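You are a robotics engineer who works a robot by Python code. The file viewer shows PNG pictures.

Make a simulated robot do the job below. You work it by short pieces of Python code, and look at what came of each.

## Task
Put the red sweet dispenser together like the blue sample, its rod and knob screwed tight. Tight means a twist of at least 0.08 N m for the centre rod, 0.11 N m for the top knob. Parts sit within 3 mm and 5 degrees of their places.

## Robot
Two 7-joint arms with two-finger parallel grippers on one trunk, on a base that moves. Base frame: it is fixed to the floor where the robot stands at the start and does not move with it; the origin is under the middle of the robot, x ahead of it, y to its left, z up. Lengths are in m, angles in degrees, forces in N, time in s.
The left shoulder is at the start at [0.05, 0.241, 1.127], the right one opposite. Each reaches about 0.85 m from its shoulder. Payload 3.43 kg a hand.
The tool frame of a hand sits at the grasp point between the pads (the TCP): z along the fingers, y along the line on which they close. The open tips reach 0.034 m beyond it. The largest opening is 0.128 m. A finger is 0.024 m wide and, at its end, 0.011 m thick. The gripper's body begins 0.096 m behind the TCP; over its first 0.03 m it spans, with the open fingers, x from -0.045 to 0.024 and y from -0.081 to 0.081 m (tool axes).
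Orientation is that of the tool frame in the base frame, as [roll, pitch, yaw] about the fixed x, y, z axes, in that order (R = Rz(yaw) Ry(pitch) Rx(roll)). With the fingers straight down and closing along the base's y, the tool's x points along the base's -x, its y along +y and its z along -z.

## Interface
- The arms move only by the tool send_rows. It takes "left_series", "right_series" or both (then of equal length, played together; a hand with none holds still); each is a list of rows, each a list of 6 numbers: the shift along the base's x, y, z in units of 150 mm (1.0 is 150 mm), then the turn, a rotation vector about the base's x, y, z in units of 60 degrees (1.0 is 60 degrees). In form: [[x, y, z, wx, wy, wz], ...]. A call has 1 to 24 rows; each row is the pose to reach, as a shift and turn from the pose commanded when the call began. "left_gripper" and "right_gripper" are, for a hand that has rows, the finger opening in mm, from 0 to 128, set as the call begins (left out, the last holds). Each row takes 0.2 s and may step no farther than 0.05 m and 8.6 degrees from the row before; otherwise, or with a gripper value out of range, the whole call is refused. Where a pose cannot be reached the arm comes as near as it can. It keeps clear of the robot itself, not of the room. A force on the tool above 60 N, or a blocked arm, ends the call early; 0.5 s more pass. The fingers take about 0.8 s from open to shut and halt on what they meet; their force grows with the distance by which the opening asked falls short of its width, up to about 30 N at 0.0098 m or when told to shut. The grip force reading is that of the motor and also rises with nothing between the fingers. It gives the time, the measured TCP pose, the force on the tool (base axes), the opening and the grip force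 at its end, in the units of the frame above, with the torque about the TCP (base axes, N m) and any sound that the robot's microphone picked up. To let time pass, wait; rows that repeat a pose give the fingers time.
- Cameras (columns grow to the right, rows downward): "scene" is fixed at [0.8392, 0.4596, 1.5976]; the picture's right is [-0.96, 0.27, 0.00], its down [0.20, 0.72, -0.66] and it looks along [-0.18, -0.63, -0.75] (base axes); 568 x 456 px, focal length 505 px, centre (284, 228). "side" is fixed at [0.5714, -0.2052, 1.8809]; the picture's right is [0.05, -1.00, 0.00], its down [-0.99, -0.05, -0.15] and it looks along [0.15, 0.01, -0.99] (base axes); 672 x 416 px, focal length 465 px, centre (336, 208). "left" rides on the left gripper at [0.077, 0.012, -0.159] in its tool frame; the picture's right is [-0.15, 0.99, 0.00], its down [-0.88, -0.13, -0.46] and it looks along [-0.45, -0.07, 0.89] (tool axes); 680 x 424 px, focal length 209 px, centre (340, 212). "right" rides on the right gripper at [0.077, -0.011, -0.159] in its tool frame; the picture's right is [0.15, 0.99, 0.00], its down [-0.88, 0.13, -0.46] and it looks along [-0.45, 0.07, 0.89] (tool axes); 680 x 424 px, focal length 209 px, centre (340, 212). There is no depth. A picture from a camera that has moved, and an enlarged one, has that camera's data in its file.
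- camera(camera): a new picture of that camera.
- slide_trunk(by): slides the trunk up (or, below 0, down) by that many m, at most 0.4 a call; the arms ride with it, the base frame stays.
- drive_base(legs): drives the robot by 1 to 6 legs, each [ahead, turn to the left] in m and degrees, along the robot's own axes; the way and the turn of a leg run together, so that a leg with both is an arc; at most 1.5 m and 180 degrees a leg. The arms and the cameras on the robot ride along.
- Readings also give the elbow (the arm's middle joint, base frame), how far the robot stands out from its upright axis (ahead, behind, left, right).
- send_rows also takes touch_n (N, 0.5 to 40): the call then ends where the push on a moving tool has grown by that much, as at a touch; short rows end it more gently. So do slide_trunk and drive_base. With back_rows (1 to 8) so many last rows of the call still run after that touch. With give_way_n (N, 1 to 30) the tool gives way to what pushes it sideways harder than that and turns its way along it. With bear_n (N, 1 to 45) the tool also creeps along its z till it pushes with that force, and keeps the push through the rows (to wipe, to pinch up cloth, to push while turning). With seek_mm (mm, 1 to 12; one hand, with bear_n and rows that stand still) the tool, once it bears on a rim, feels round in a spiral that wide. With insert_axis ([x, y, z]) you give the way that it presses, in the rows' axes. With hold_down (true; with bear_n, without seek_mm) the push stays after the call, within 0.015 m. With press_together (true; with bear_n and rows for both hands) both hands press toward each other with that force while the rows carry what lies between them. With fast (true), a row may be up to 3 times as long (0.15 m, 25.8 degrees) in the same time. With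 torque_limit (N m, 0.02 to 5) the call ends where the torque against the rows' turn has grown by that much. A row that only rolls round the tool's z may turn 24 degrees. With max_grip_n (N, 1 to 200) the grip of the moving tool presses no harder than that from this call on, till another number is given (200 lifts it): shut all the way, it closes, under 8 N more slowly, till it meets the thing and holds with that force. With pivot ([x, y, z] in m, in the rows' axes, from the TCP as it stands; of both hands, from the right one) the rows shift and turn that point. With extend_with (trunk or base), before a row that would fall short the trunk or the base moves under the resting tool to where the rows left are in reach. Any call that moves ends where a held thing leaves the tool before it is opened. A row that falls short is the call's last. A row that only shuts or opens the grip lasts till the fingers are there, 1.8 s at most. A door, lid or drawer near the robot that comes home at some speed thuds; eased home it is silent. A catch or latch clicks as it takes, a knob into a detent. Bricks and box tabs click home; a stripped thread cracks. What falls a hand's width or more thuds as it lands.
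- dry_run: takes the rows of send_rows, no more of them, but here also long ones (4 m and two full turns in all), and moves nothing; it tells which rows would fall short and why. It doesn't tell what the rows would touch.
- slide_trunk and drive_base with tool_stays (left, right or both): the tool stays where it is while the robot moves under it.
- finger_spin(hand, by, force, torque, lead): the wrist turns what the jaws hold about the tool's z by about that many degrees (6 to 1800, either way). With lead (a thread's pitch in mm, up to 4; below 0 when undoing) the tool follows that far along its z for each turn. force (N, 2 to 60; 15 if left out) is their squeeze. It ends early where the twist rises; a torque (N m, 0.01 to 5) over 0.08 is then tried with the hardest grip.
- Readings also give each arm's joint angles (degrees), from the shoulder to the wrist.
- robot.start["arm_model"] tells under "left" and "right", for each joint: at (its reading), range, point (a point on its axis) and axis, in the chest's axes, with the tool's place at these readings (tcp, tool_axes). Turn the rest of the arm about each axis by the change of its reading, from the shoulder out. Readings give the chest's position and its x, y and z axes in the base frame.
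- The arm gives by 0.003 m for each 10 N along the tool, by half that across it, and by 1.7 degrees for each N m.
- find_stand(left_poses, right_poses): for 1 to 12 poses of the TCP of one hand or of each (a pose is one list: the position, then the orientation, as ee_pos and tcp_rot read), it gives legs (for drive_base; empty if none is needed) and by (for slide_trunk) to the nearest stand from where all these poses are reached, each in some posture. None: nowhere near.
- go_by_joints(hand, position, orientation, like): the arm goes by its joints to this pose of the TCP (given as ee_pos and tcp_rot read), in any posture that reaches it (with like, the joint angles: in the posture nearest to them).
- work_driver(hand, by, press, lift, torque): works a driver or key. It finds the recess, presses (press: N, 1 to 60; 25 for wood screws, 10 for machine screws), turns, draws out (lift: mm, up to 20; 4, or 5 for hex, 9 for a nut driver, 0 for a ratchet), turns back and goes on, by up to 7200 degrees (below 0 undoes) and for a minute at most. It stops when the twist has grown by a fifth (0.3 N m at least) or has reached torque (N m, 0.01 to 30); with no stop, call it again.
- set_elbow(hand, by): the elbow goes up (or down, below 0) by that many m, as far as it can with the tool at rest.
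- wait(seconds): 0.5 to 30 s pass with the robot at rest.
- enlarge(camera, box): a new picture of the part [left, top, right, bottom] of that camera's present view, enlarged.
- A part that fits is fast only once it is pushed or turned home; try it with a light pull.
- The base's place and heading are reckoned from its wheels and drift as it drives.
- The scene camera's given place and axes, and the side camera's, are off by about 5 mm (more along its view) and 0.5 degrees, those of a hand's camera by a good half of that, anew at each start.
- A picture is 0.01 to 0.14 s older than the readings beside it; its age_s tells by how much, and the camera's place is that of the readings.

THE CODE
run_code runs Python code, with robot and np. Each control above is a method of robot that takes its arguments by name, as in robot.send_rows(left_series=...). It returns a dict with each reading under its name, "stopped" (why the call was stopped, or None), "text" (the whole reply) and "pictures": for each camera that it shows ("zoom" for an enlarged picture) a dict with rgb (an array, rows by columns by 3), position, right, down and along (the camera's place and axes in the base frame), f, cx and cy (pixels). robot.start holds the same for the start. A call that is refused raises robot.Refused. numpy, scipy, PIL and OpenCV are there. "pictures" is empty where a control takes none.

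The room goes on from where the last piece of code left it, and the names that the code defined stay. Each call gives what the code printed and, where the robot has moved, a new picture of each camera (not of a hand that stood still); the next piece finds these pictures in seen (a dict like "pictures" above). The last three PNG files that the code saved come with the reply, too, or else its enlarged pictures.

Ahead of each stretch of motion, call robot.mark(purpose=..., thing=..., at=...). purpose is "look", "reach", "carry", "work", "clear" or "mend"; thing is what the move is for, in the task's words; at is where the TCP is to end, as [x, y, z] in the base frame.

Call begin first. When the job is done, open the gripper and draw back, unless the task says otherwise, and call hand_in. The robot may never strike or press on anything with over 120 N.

Request:
begin()

```text
The code runs in /workdir/runs/start0.
clock: 0.0
left_ee_pos: [0.4312, 0.0897, 1.0765]
left_tcp_rot: [-180.0, 0.0, -179.9]
left_force: [-0.1, 0.4, -0.6]
left_moment: [0.0, 0.0, 0.01]
left_grip_width: 0.1277
left_grip_force: 0.0
left_joint angles: [114.2, 25.7, -87.7, 92.6, -67.3, 101.3, -110.3]
left_elbow: [0.3145, 0.3535, 1.2489]
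right_ee_pos: [0.298, -0.2261, 1.1108]
right_tcp_rot: [-180.0, 0.0, -180.0]
right_force: [0.7, 0.0, -0.2]
right_moment: [-0.03, 0.0, -0.01]
right_grip_width: 0.1282
right_grip_force: 0.1
right_joint angles: [-10.6, 133.0, 44.8, 122.3, -39.8, 87.6, -127.1]
right_elbow: [0.1059, -0.456, 1.344]
trunk travel left (down, up): [-0.299, 0.102]
robot x, y, heading: [-0.0019, -0.0004, -0.2]
stands out: [0.476, 0.28, 0.417, 0.529]
chest position: [-0.0, 0.0005, 1.1278]
chest axes: [[1.0, 0.0, 0.0], [0.0, 1.0, 0.0], [0.0, 0.0, 1.0]]
at 0 s; pictures: scene, right, left, side
```

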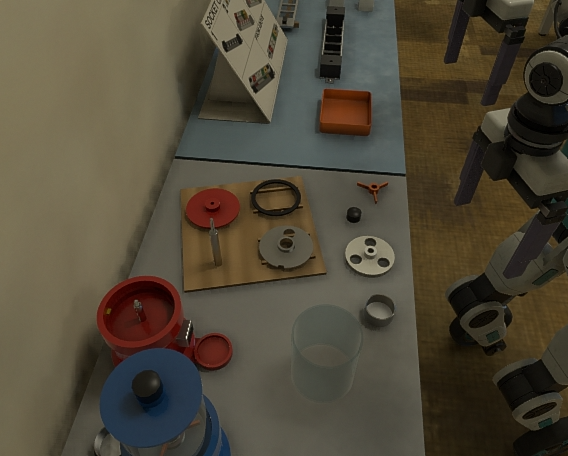

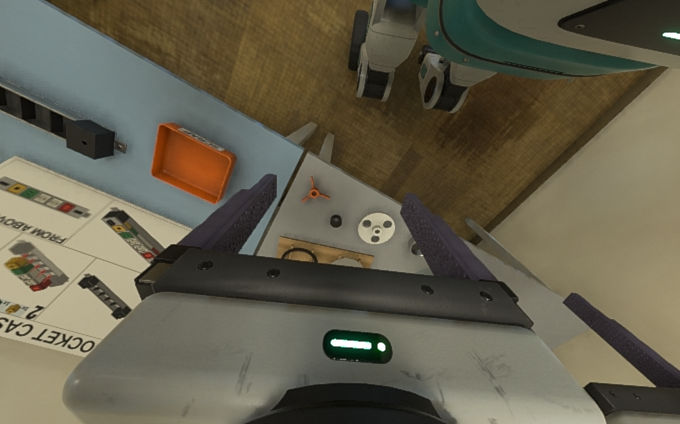

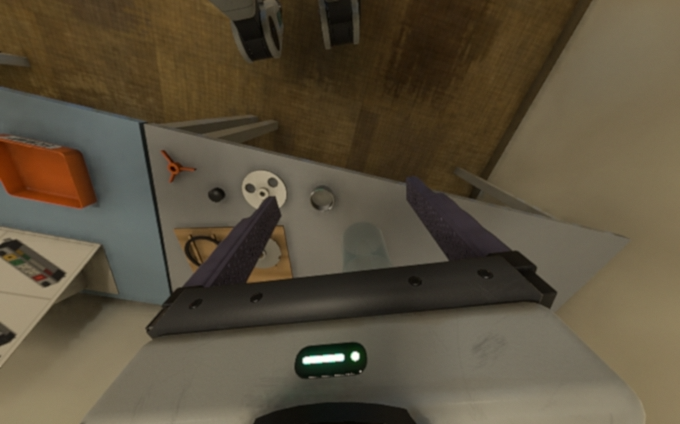

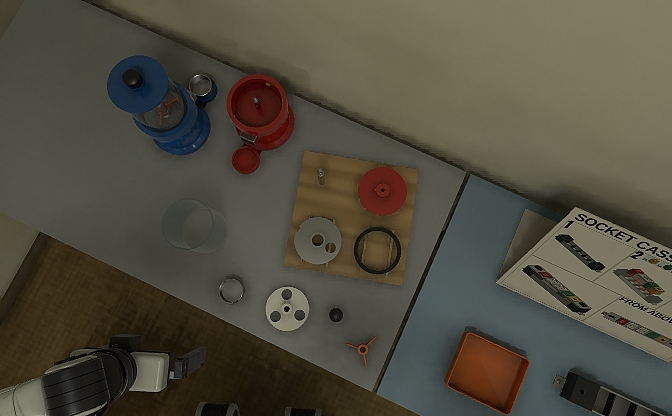

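```python
from PIL import Image
import json
print(robot.start.keys())
print(robot.start['arm_model'])
for k,p in robot.start['pictures'].items():
    print(k,{a:(b if a!='rgb' else b.shape) for a,b in p.items()})
def zoom(cam,box,name=None):
    r=robot.enlarge(camera=cam,box=box)
    p=r['pictures']['zoom']
    if name: Image.fromarray(p['rgb']).save(name)
    return p
z1=zoom('side',[95,45,235,165],'a.png')
z2=zoom('side',[215,65,315,185],'b.png')
z3=zoom('side',[275,140,425,295],'c.png')
print({a:(b if a!='rgb' else b.shape) for a,b in z1.items()})
```

```text
dict_keys(['stopped', 'text', 'clock', 'left_ee_pos', 'left_tcp_rot', 'left_force', 'left_moment', 'left_grip_width', 'left_grip_force', 'left_joint angles', 'left_elbow', 'right_ee_pos', 'right_tcp_rot', 'right_force', 'right_moment', 'right_grip_width', 'right_grip_force', 'right_joint angles', 'right_elbow', 'trunk travel left (down, up)', 'robot x, y, heading', 'stands out', 'chest position', 'chest axes', 'pictures', 'arm_model'])
{'left': {'at': [114.15, 25.68, -87.7, 92.64, -67.32, 101.29, -110.26], 'range': [[-66.0, 170.0], [-23.0, 147.0], [-147.0, 147.0], [2.0, 144.0], [-164.0, 164.0], [-115.0, 115.0], [-172.0, 172.0]], 'point': [[0.05, 0.1768, 0.0], [0.05, 0.2412, 0.0], [0.1265, 0.2815, 0.0343], [0.3125, 0.3575, 0.1186], [0.362, 0.277, 0.145], [0.4314, 0.0895, 0.1851], [0.4314, 0.0894, 0.1301]], 'axis': [[0.0, -1.0, 0.0], [-0.4091, 0.0, 0.9125], [-0.8223, -0.4333, -0.3687], [0.4247, -0.0361, -0.9046], [-0.3404, 0.9195, -0.1965], [0.9378, 0.3472, 0.0002], [-0.0005, 0.0006, 1.0]], 'slides': [False, False, False, False, False, False, False], 'tcp': [0.4315, 0.0893, -0.0509], 'tool_axes': [[-1.0, -0.001, -0.0005], [-0.001, 1.0, -0.0006], [0.0005, -0.0006, -1.0]]}, 'right': {'at': [-10.59, 133.02, 44.76, 122.32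, -39.83, 87.6, -127.06], 'range': [[-66.0, 170.0], [-23.0, 147.0], [-147.0, 147.0], [2.0, 144.0], [-164.0, 164.0], [-115.0, 115.0], [-172.0, 172.0]], 'point': [[0.05, -0.1767, 0.0], [0.05, -0.2411, 0.0], [0.0617, -0.3091, 0.0624], [0.1047, -0.4582, 0.2154], [0.1732, -0.3889, 0.2268], [0.2961, -0.2263, 0.2184], [0.2962, -0.2263, 0.1634]], 'axis': [[0.0, -1.0, 0.0], [-0.983, 0.0, 0.1838], [0.1254, -0.7311, 0.6707], [-0.5967, 0.4845, 0.6397], [0.6027, 0.7969, -0.0413], [-0.7976, 0.6032, -0.0003], [0.0006, 0.0002, -1.0]], 'slides': [False, False, False, False, False, False, False], 'tcp': [0.2963, -0.2263, -0.0176], 'tool_axes': [[-1.0, 0.0006, -0.0006], [0.0006, 1.0, 0.0002], [0.0006, 0.0002, -1.0]]}}
scene {'position': array([0.8392, 0.4596, 1.5976]), 'right': array([-0.9626,  0.271 ,  0.    ]), 'down': array([ 0.2041,  0.7249, -0.6579]), 'along': array([-0.1783, -0.6333, -0.7531]), 'f': 504.8, 'cx': 284.0, 'cy': 228.0, 'age_s': 0.028, 'rgb': (456, 568, 3)}
right {'position': array([ 0.22  , -0.237 ,  1.2692]), 'right': array([-0.1453,  0.9894, -0.0012]), 'down': array([0.8803, 0.1298, 0.4562]), 'along': array([ 0.4516,  0.0652, -0.8899]), 'f': 208.8, 'cx': 340.0, 'cy': 212.0, 'age_s': 0.028, 'rgb': (424, 680, 3)}
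left {'position': array([0.3538, 0.1005, 1.2363]), 'right': array([1.470e-01, 9.892e-01, 8.000e-04]), 'down': array([ 0.8804, -0.1312,  0.4558]), 'along': array([ 0.451 , -0.0663, -0.8901]), 'f': 208.8, 'cx': 340.0, 'cy': 212.0, 'age_s': 0.019, 'rgb': (424, 680, 3)}
side {'position': array([ 0.5714, -0.2052,  1.8809]), 'right': array([ 0.0513, -0.9987,  0.    ]), 'down': array([-0.9875, -0.0507, -0.1495]), 'along': array([ 0.1493,  0.0077, -0.9888]), 'f': 464.6, 'cx': 336.0, 'cy': 208.0, 'age_s': 0.039, 'rgb': (416, 672, 3)}
{'position': array([ 0.5714, -0.2052,  1.8809]), 'right': array([ 0.0513, -0.9987,  0.    ]), 'down': array([-0.9875, -0.0507, -0.1495]), 'along': array([ 0.1493,  0.0077, -0.9888]), 'f': 1610.8, 'cx': 928.8, 'cy': 565.1, 'age_s': 0.039, 'rgb': (416, 672, 3)}
at 0 s; pictures: a.png, b.png, c.png
```

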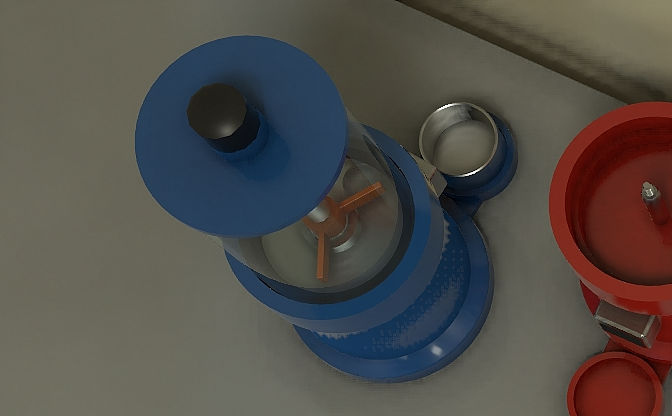

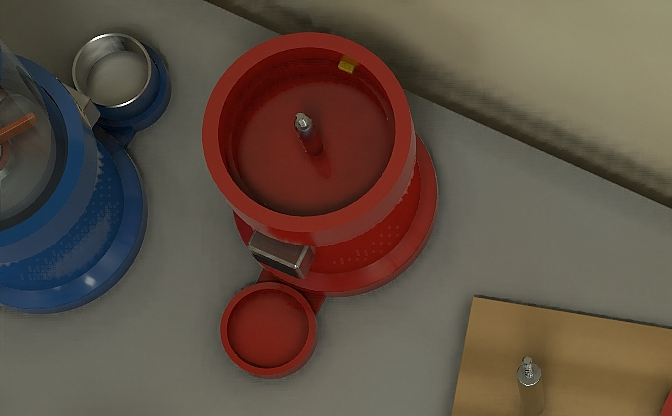

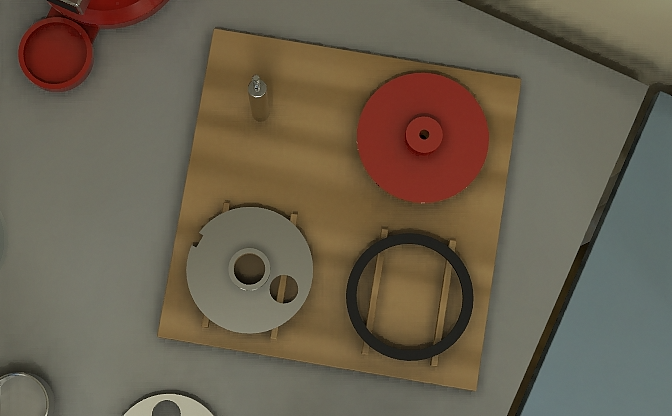

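```python
z4=zoom('scene',[85,330,245,456],'a.png')
z5=zoom('scene',[85,260,245,385],'b.png')
z6=zoom('scene',[170,165,330,295],'c.png')
```

```text
at 0 s; pictures: a.png, b.png, c.png
```

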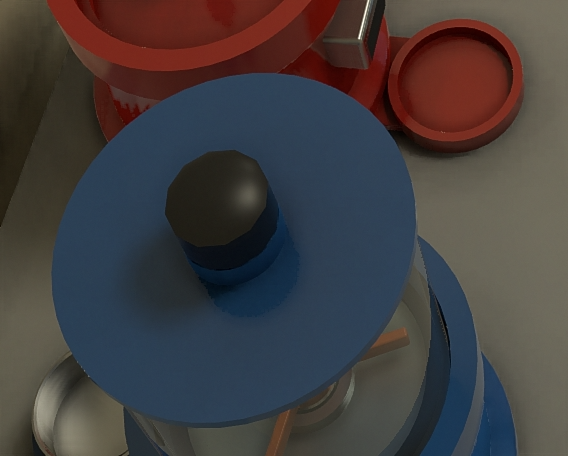

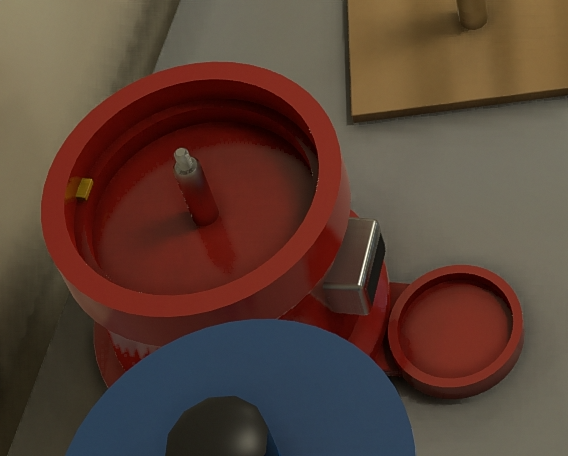

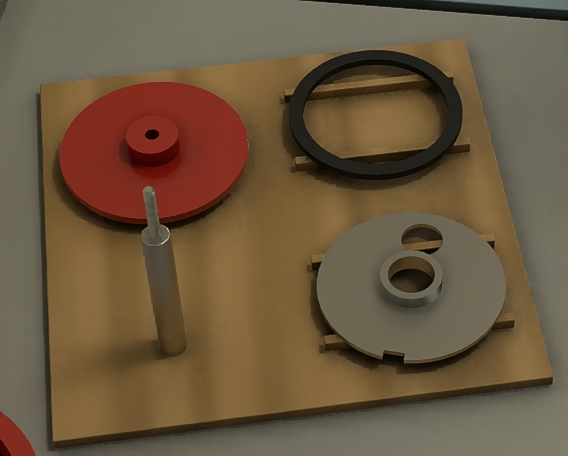

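```python
z7=zoom('scene',[310,170,420,285],'a.png')
z8=zoom('scene',[275,285,420,410],'b.png')
z9=zoom('side',[205,265,395,385],'c.png')
```

```text
at 0 s; pictures: a.png, b.png, c.png
```

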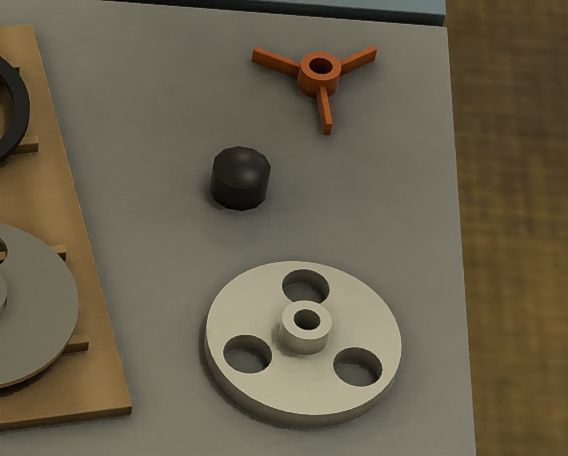

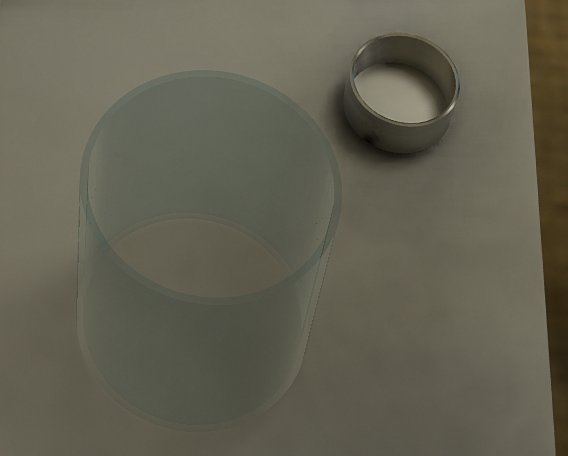

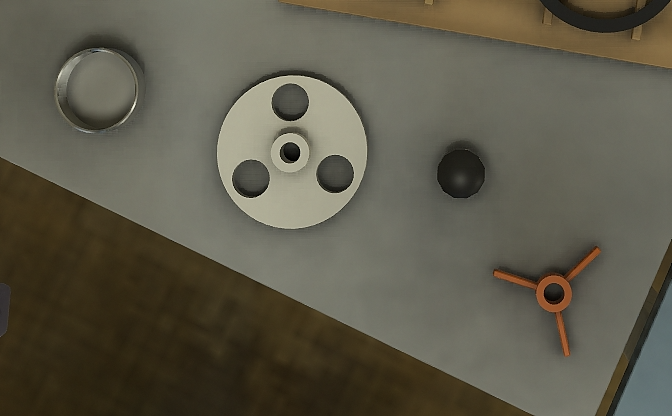

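```python
z=zoom('side',[125,85,215,150],'a.png')
z=zoom('scene',[130,395,225,456],'b.png')
z=zoom('side',[220,68,300,140],'c.png')
for n in 'abc':
    im=Image.open(n+'.png'); im.resize((im.width*2,im.height*2),Image.LANCZOS).save(n+'.png')
```

```text
at 0 s; pictures: a.png, b.png, c.png
```

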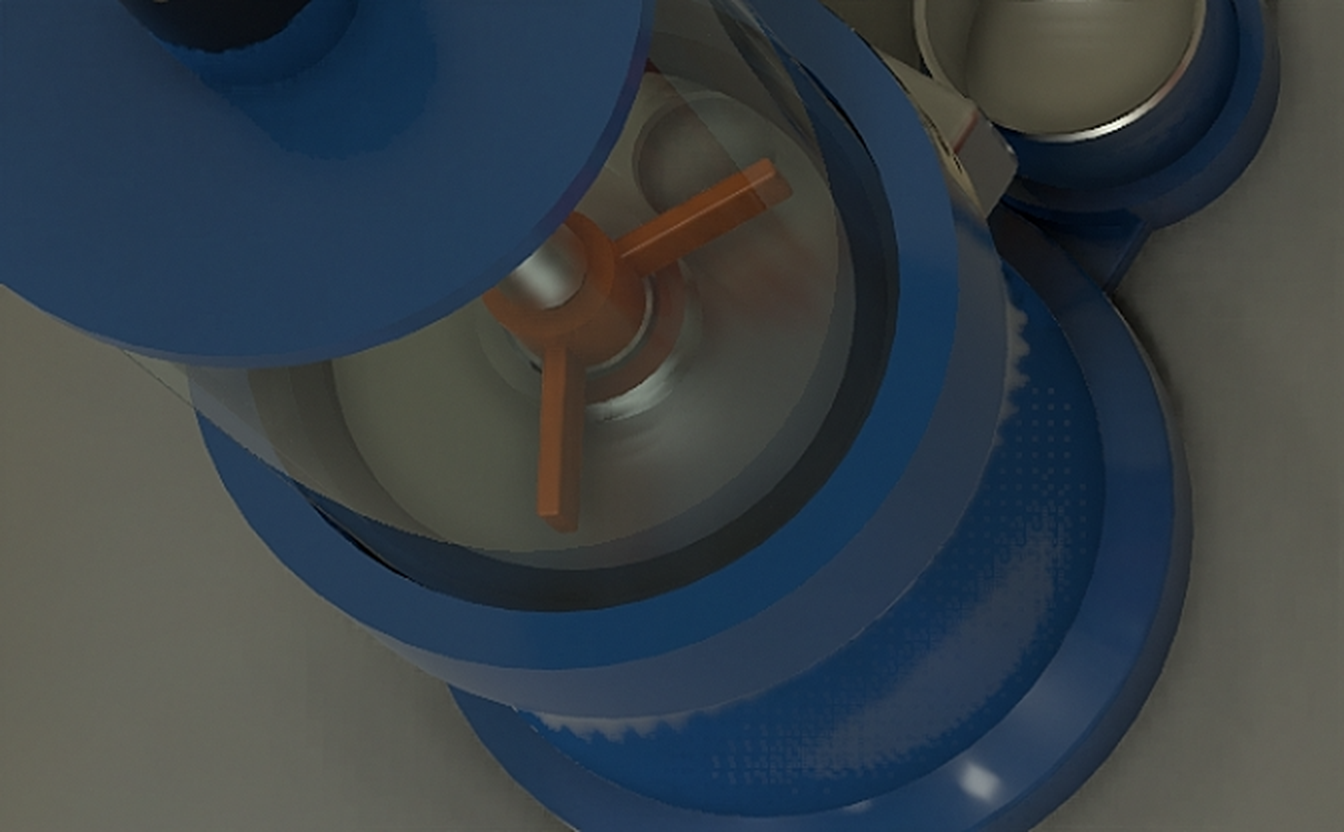

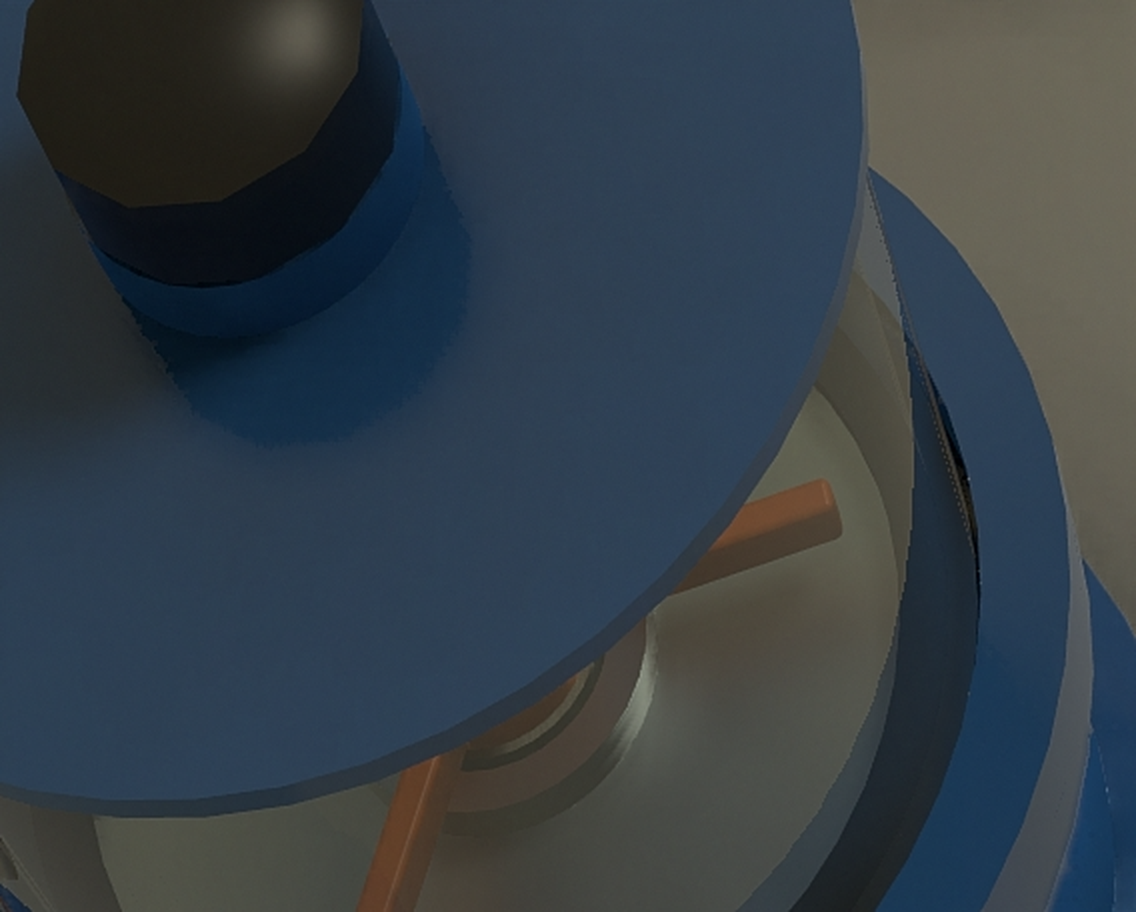

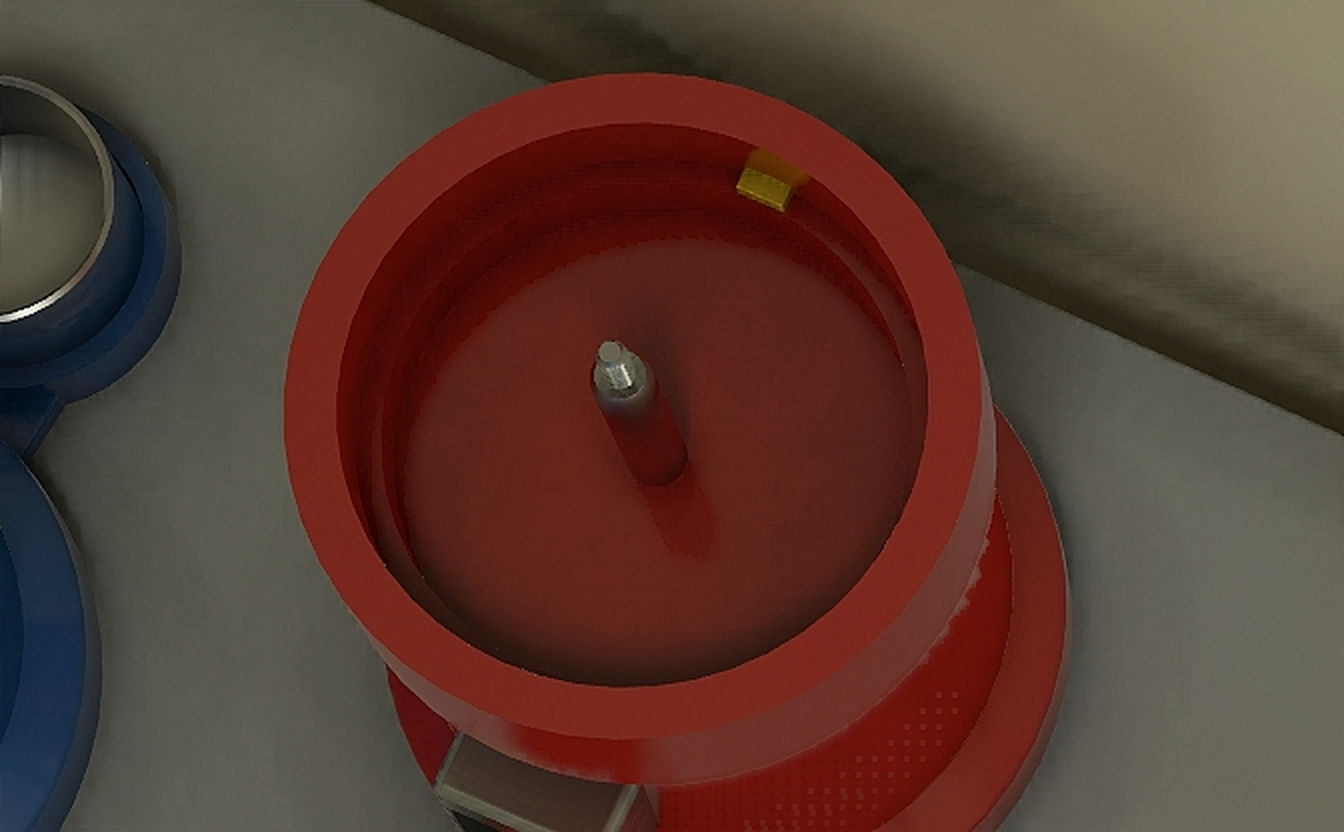

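```python
import cv2
from scipy.spatial.transform import Rotation as Rot
from scipy.optimize import least_squares
def ray(p,u,v):
    d=np.array(p['along'])+np.array(p['right'])*(u-p['cx'])/p['f']+np.array(p['down'])*(v-p['cy'])/p['f']
    return np.array(p['position'],float),d/np.linalg.norm(d)
def proj(p,X):
    X=np.atleast_2d(X)-np.array(p['position'])
    z=X@np.array(p['along'])
    return np.c_[p['cx']+p['f']*(X@np.array(p['right']))/z,p['cy']+p['f']*(X@np.array(p['down']))/z]
def tri(obs):
    A=np.zeros((3,3));b=np.zeros(3);rs=[]
    for p,u,v in obs:
        o,d=ray(p,u,v);M=np.eye(3)-np.outer(d,d);A+=M;b+=M@o;rs.append((o,M))
    X=np.linalg.solve(A,b)
    return X,[np.linalg.norm(M@(X-o)) for o,M in rs]
def onz(p,u,v,z):
    o,d=ray(p,u,v);return o+d*(z-o[2])/d[2]
np.set_printoptions(precision=4,suppress=True,linewidth=160)
F={'stud':[(z2,302,118),(z5,181,153)],
'key':[(z2,347,66),(z5,85,187)],
'rodtip':[(z3,256,77),(z6,149,189)],
'lidhole':[(z3,424,134),(z6,152,134)],
'platehub':[(z3,249,268),(z6,411,274)],
'b1':[(z3,215,28),(z6,53,441)],
'b2':[(z3,520,77),(z6,41,85)],
'b3':[(z3,477,390),(z6,466,40)],
'b4':[(z3,159,337),(z6,552,378)],
'wheel':[(z9,290,152),(z7,307,319)],
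'stir':[(z9,554,293),(z7,320,66)],
'knob':[(z9,461,174),(z7,241,166)],
'cup':[(z9,96,90),(z8,405,79)],
'tray':[(z2,268,328),(z5,456,326)],
'bknob':[(z1,217,111),(z4,217,198)],
'ring':[(z3,410,296),(z6,376,113)],
}
for k,o in F.items():
    X,e=tri(o);print(k,X,np.round(e,4))
zl=zoom('left',[150,130,350,290],'a.png')
zr=zoom('right',[270,165,440,280],'b.png')
```

```text
stud [ 0.942  -0.0138  0.935 ] [0.0016 0.0016]
key [ 0.9914 -0.0327  0.8998] [0.001 0.001]
rodtip [ 0.7985 -0.1606  0.9263] [0.0011 0.0011]
lidhole [ 0.7816 -0.304   0.8186] [0.0018 0.0018]
platehub [ 0.6583 -0.1591  0.8133] [0.002 0.002]
b1 [ 0.8738 -0.115   0.7928] [0.0016 0.0016]
b2 [ 0.8415 -0.3895  0.7956] [0.0011 0.0011]
b3 [ 0.5641 -0.3601  0.7916] [0.001 0.001]
b4 [ 0.5967 -0.0836  0.7893] [0.0025 0.0025]
wheel [ 0.4996 -0.0985  0.8091] [0.0023 0.0023]
stir [ 0.4185 -0.2746  0.8   ] [0.0024 0.0024]
knob [ 0.4912 -0.2106  0.8037] [0.0026 0.0026]
cup [0.533  0.0303 0.812 ] [0.0025 0.0025]
tray [0.8425 0.0255 0.7977] [0.0017 0.0017]
bknob [0.9198 0.1921 1.069 ] [0.001 0.001]
ring [ 0.6418 -0.2985  0.804 ] [0.0017 0.0017]
at 0 s; pictures: a.png, b.png
```

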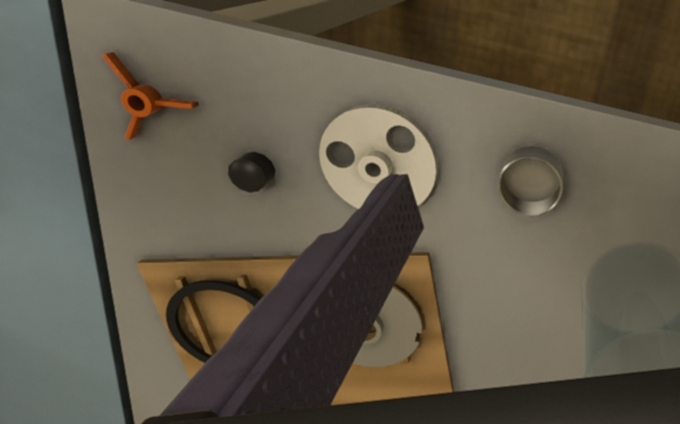

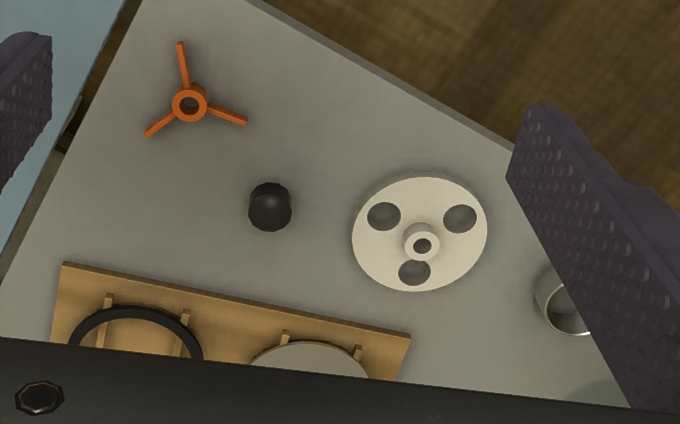

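```python
S=robot.start['pictures']
for uv in [(40,232),(200,308),(372,392),(468,172),(260,77)]:
    print('side',uv,onz(S['side'],*uv,0.783))
for uv in [(407,177),(424,450),(395,0)]:
    print('scene',uv,onz(S['scene'],*uv,0.783))
for uv in [(455,335),(480,345),(520,445)]:
    print('wheel',uv,onz(S['scene'],*uv,0.05))
poses=[[0.942,-0.014,0.90,180,0,180],[0.942,-0.014,1.15,180,0,180],[0.5,-0.1,0.82,180,0,180],[0.42,-0.275,0.82,180,0,180],[0.78,-0.304,0.83,180,0,180],[0.68,0.11,0.9,180,0,180],[0.533,0.03,0.82,180,0,180]]
print(robot.find_stand(right_poses=poses)['text'])
print(robot.find_stand(left_poses=poses)['text'])
print(robot.find_stand(right_poses=poses[:5],left_poses=poses[:2]+poses[5:])['text'])
z=zoom('right',[330,0,680,130],'a.png')
z=zoom('scene',[400,200,568,456],'b.png')
z=zoom('left',[100,0,440,180],'c.png')
```

```text
side (40, 232) [0.6437 0.5014 0.783 ]
side (200, 308) [0.4872 0.1057 0.783 ]
side (372, 392) [ 0.3223 -0.2992  0.783 ]
side (468, 172) [ 0.8415 -0.5109  0.783 ]
side (260, 77) [1.0577 0.0098 0.783 ]
scene (407, 177) [ 0.3249 -0.3003  0.783 ]
scene (424, 450) [0.5614 0.2726 0.783 ]
scene (395, 0) [-0.0222 -1.1503  0.783 ]
wheel (455, 335) [ 0.0397 -0.2129  0.05  ]
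wheel (480, 345) [-0.0234 -0.1557  0.05  ]
wheel (520, 445) [0.0316 0.1683 0.05  ]
legs: [[0.0, 26.6], [0.1677, 0.0], [0.0, 33.4]]
by: 0.1
legs: None
by: None
legs: None
by: None
at 0 s; pictures: scene, side, a.png, b.png, c.png
```

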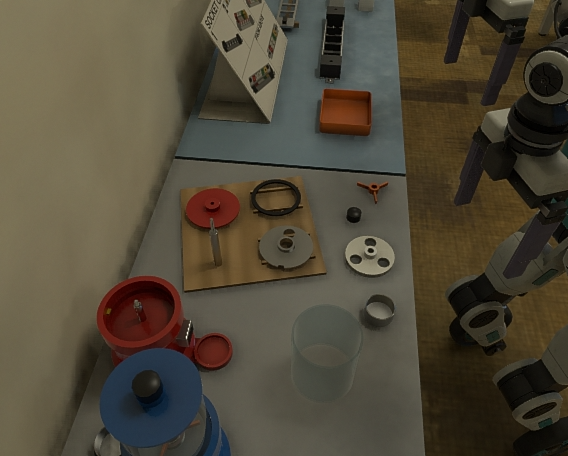

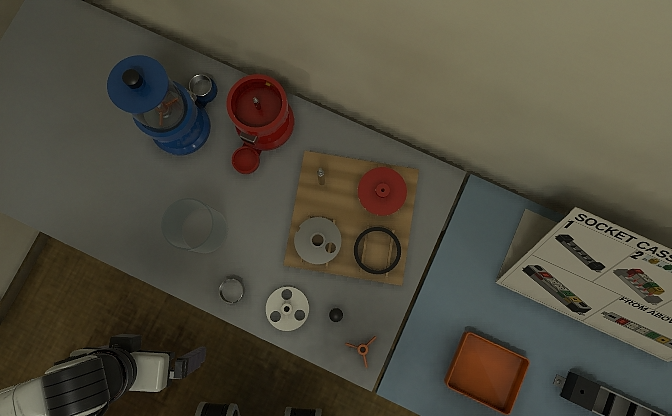

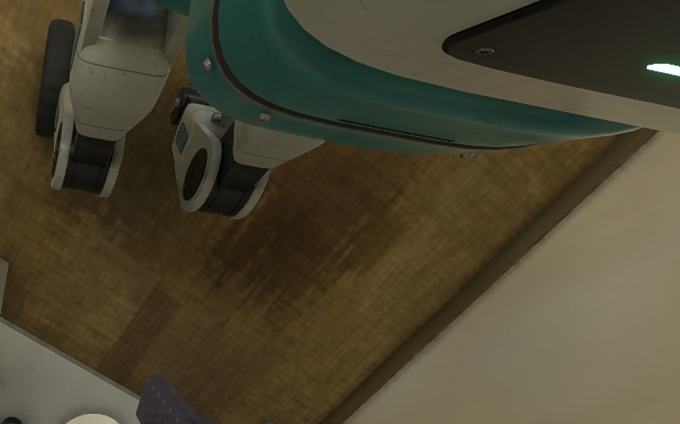

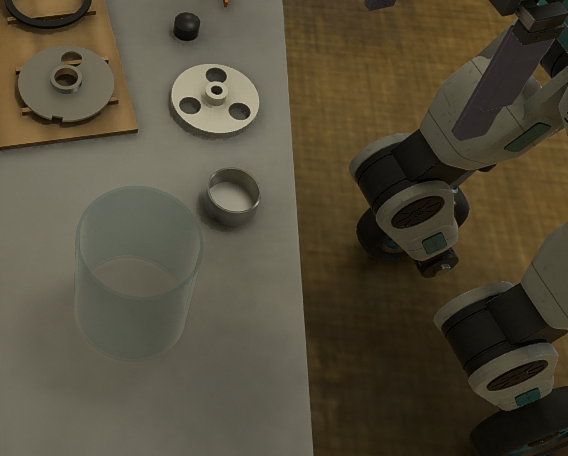

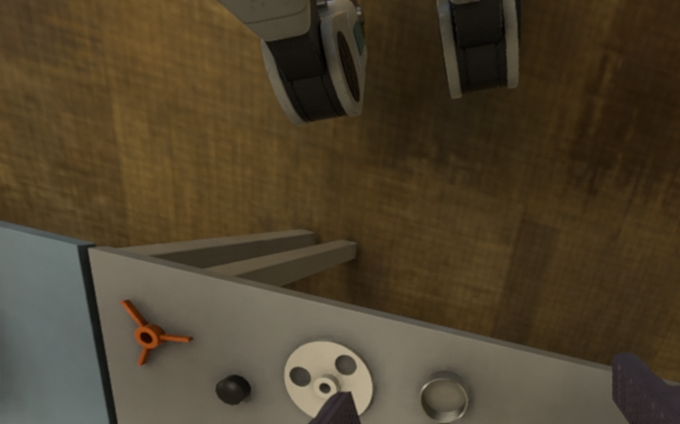

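```python
SZ={'scene':(568,456),'side':(672,416),'left':(680,424),'right':(680,424)}
def zoom_at(cam,X,half,P=None,n=1):
    # zoom centred on 3D point X covering +-half metres
    p=P if P is not None else (S[cam] if cam in('scene','side') else robot.camera(camera=cam)['pictures'][cam])
    u,v=proj(p,X)[0]; d=(np.array(X)-p['position'])@p['along']
    W,H=SZ[cam]
    h=max(half*p['f']/d,H/12); h=min(h,H/2); w=h*W/H
    u=np.clip(u,w,W-w); v=np.clip(v,h,H-h)
    box=[int(round(u-w)),int(round(v-h)),int(round(u+w)),int(round(v+h))]
    q=zoom(cam,box)
    if n>1:
        acc=q['rgb'].astype(float)
        for i in range(n-1): acc+=zoom(cam,box)['rgb']
        q=dict(q); q['rgb']=(acc/n).round().astype(np.uint8)
    q['cam']=cam
    return q
def bright(a,g=0.6):
    return (255*(a/255.)**g).astype(np.uint8)
C0={'base':([0.942,-0.014,0.90],0.085),'basefull':([0.91,0,0.85],0.13),'tray':([0.85,0.022,0.82],0.05),'wheel':([0.4996,-0.0985,0.80],0.06),'plate':([0.658,-0.159,0.805],0.07),'ring':([0.642,-0.2985,0.804],0.07),
'lid':([0.7816,-0.304,0.81],0.07),'rod':([0.7985,-0.1606,0.86],0.06),'stir':([0.4185,-0.2746,0.795],0.05),'knob':([0.491,-0.2106,0.795],0.04),'cup':([0.533,0.03,0.80],0.04),
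'tube':([0.68,0.11,0.85],0.11),'blue':([0.92,0.192,0.99],0.13),'bluein':([0.92,0.192,0.91],0.08),'bluetop':([0.92,0.192,1.05],0.075),'bluecup':([1.01,0.14,0.81],0.05)}
Z={}
for k,(X,h) in C0.items():
    for c in ('scene','side'):
        Z[k,c]=zoom_at(c,X,h,n=3)
def pair(keys,name,s=1.5,g=0.7):
    rows=[]
    for k in keys:
        a=Z[k,'scene']['rgb'];b=Z[k,'side']['rgb']
        b=np.pad(b,((0,40),(0,0),(0,0)))
        rows.append(np.hstack([a,b]))
    im=bright(np.vstack(rows),g)
    Image.fromarray(cv2.resize(im,None,fx=s,fy=s,interpolation=cv2.INTER_CUBIC)).save(name)
pair(['stir','knob'],'a.png',1.25);pair(['plate','ring'],'b.png',1.25);pair(['lid','rod'],'c.png',1.25)
```

```text
at 0 s; pictures: a.png, b.png, c.png
```

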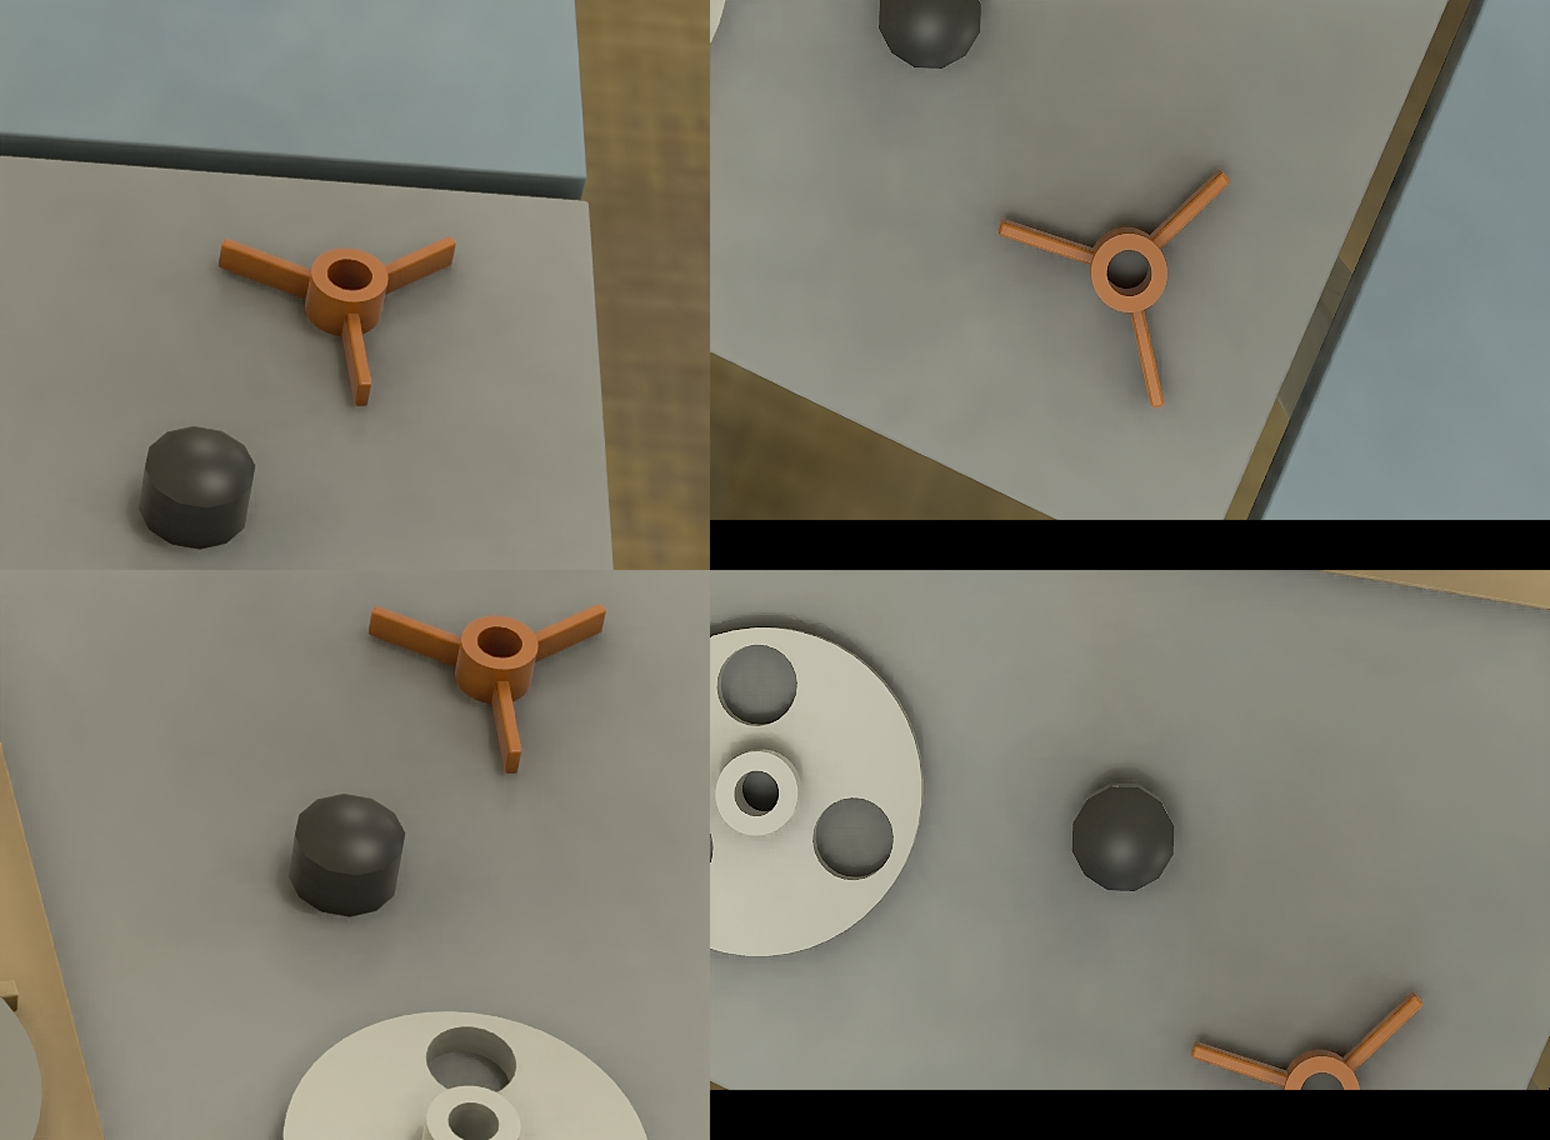

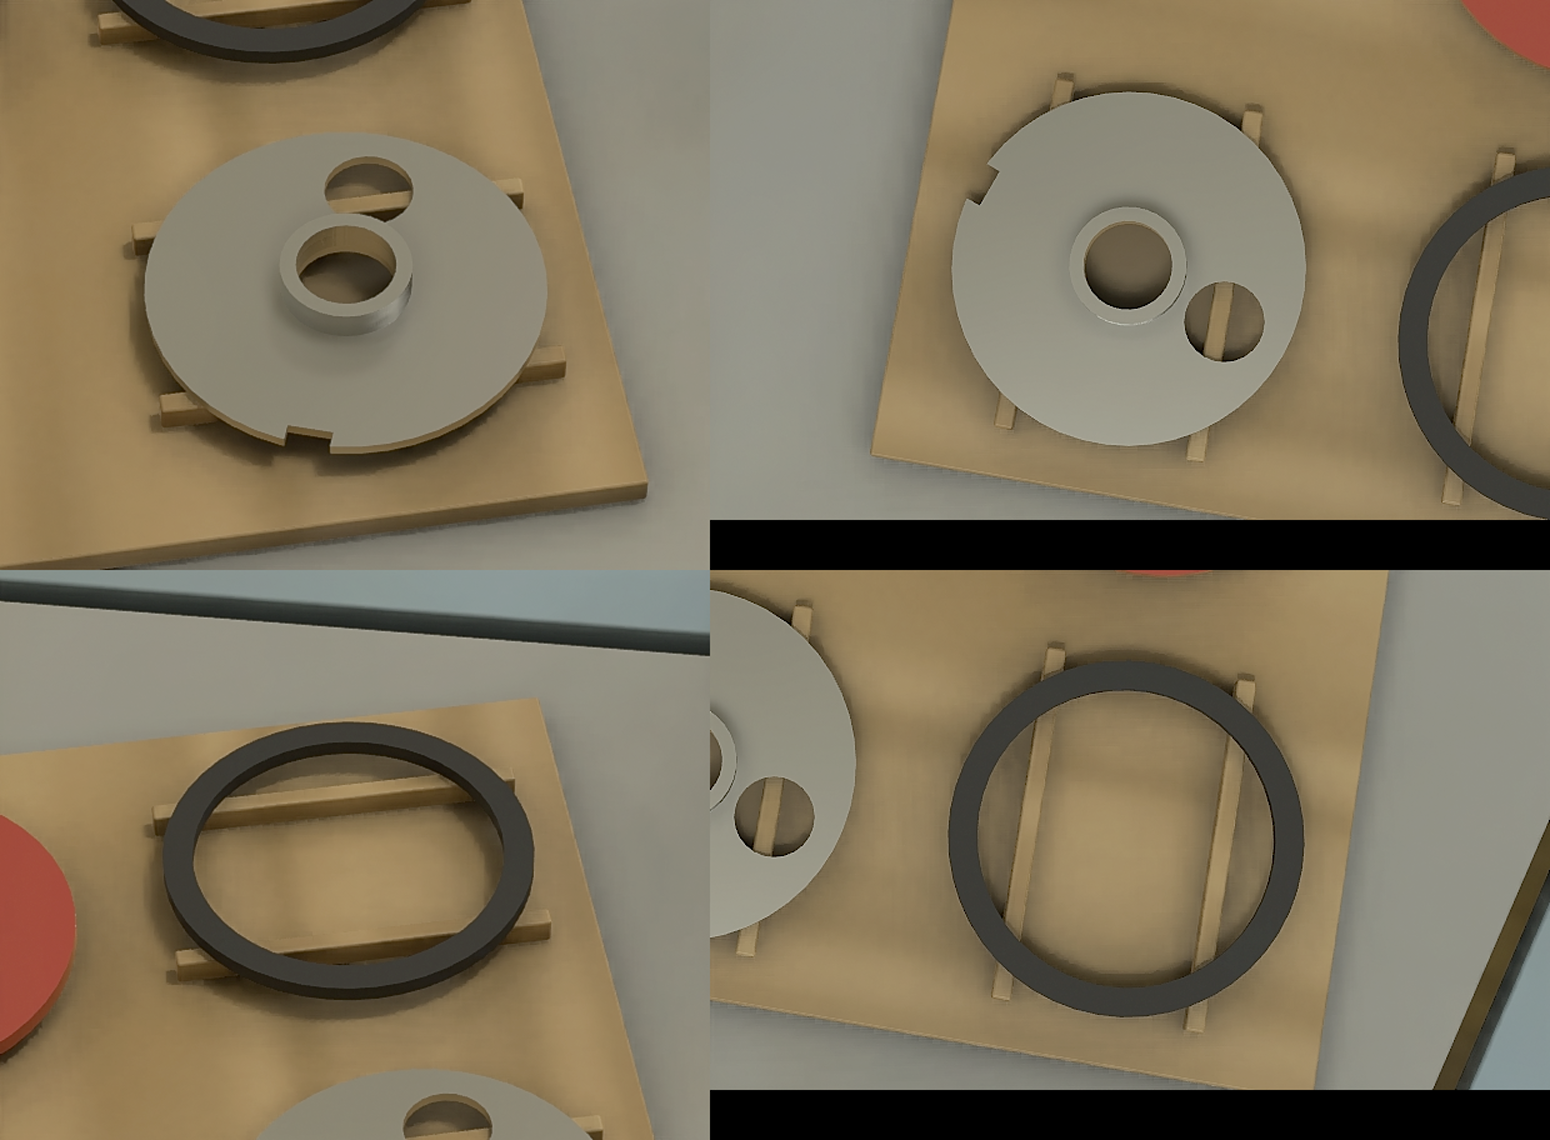

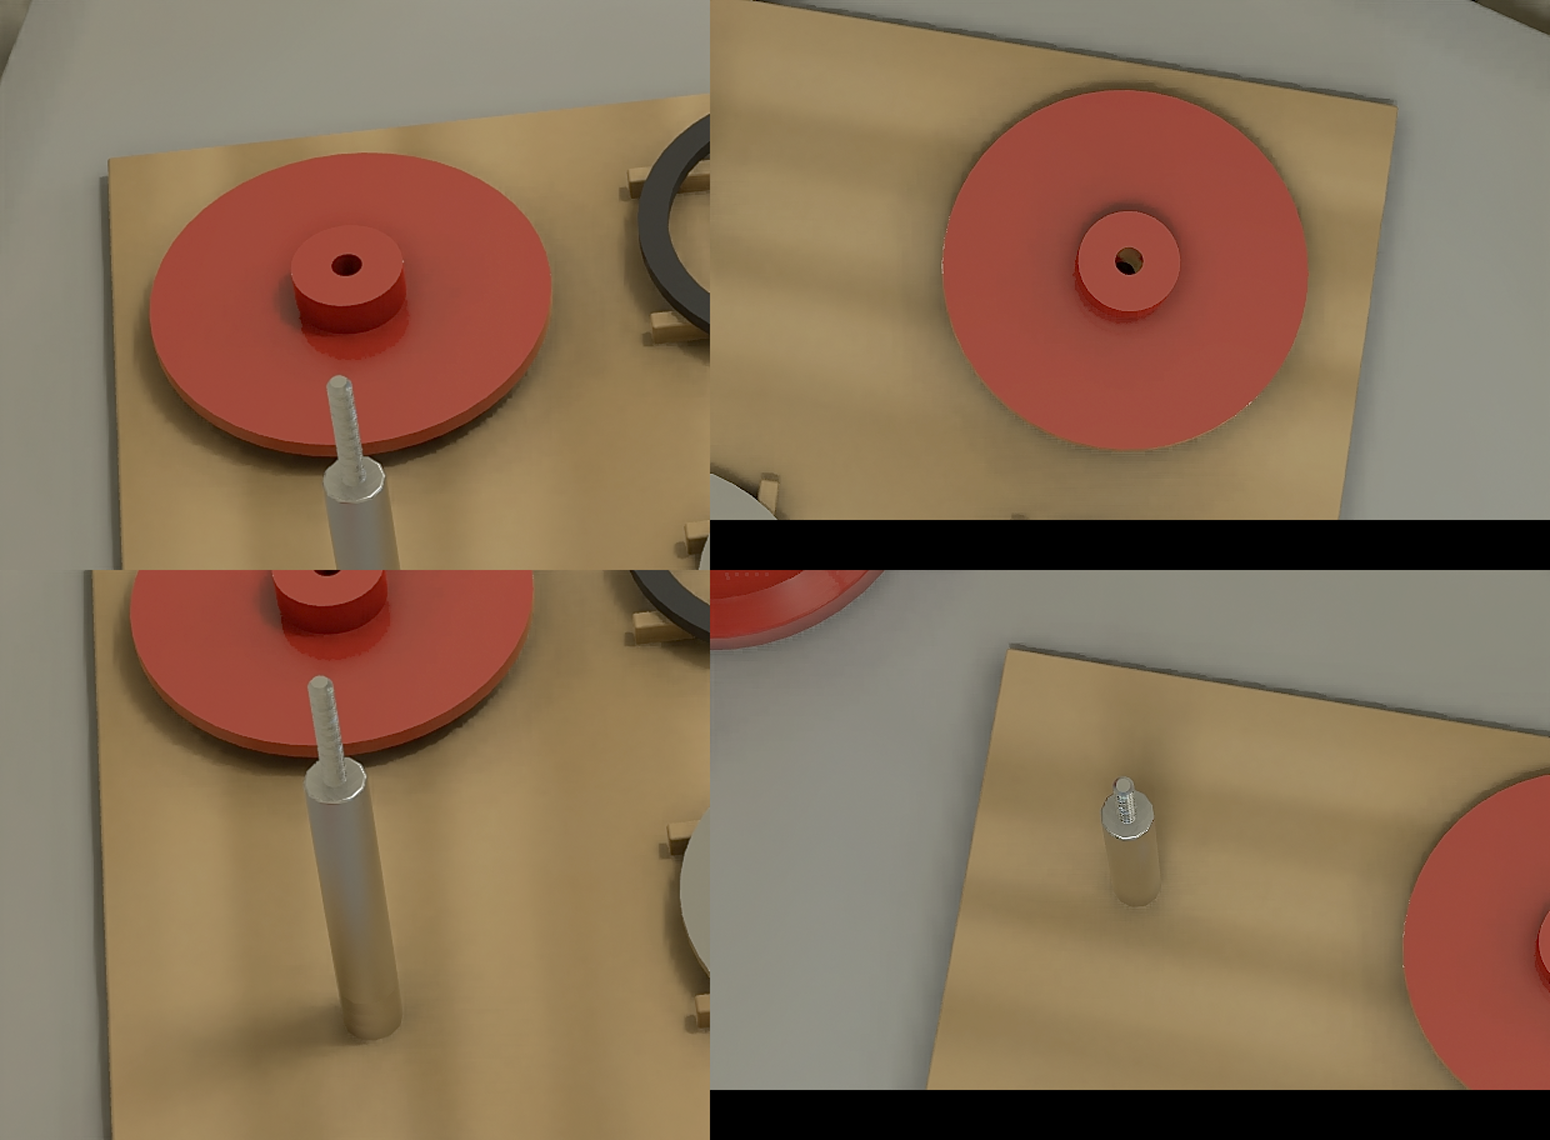

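```python
pair(['base','tray'],'a.png',1.25,0.55);pair(['tube','cup'],'b.png',1.25);pair(['bluetop','bluein'],'c.png',1.25,0.55)
```

```text
at 0 s; pictures: a.png, b.png, c.png
```

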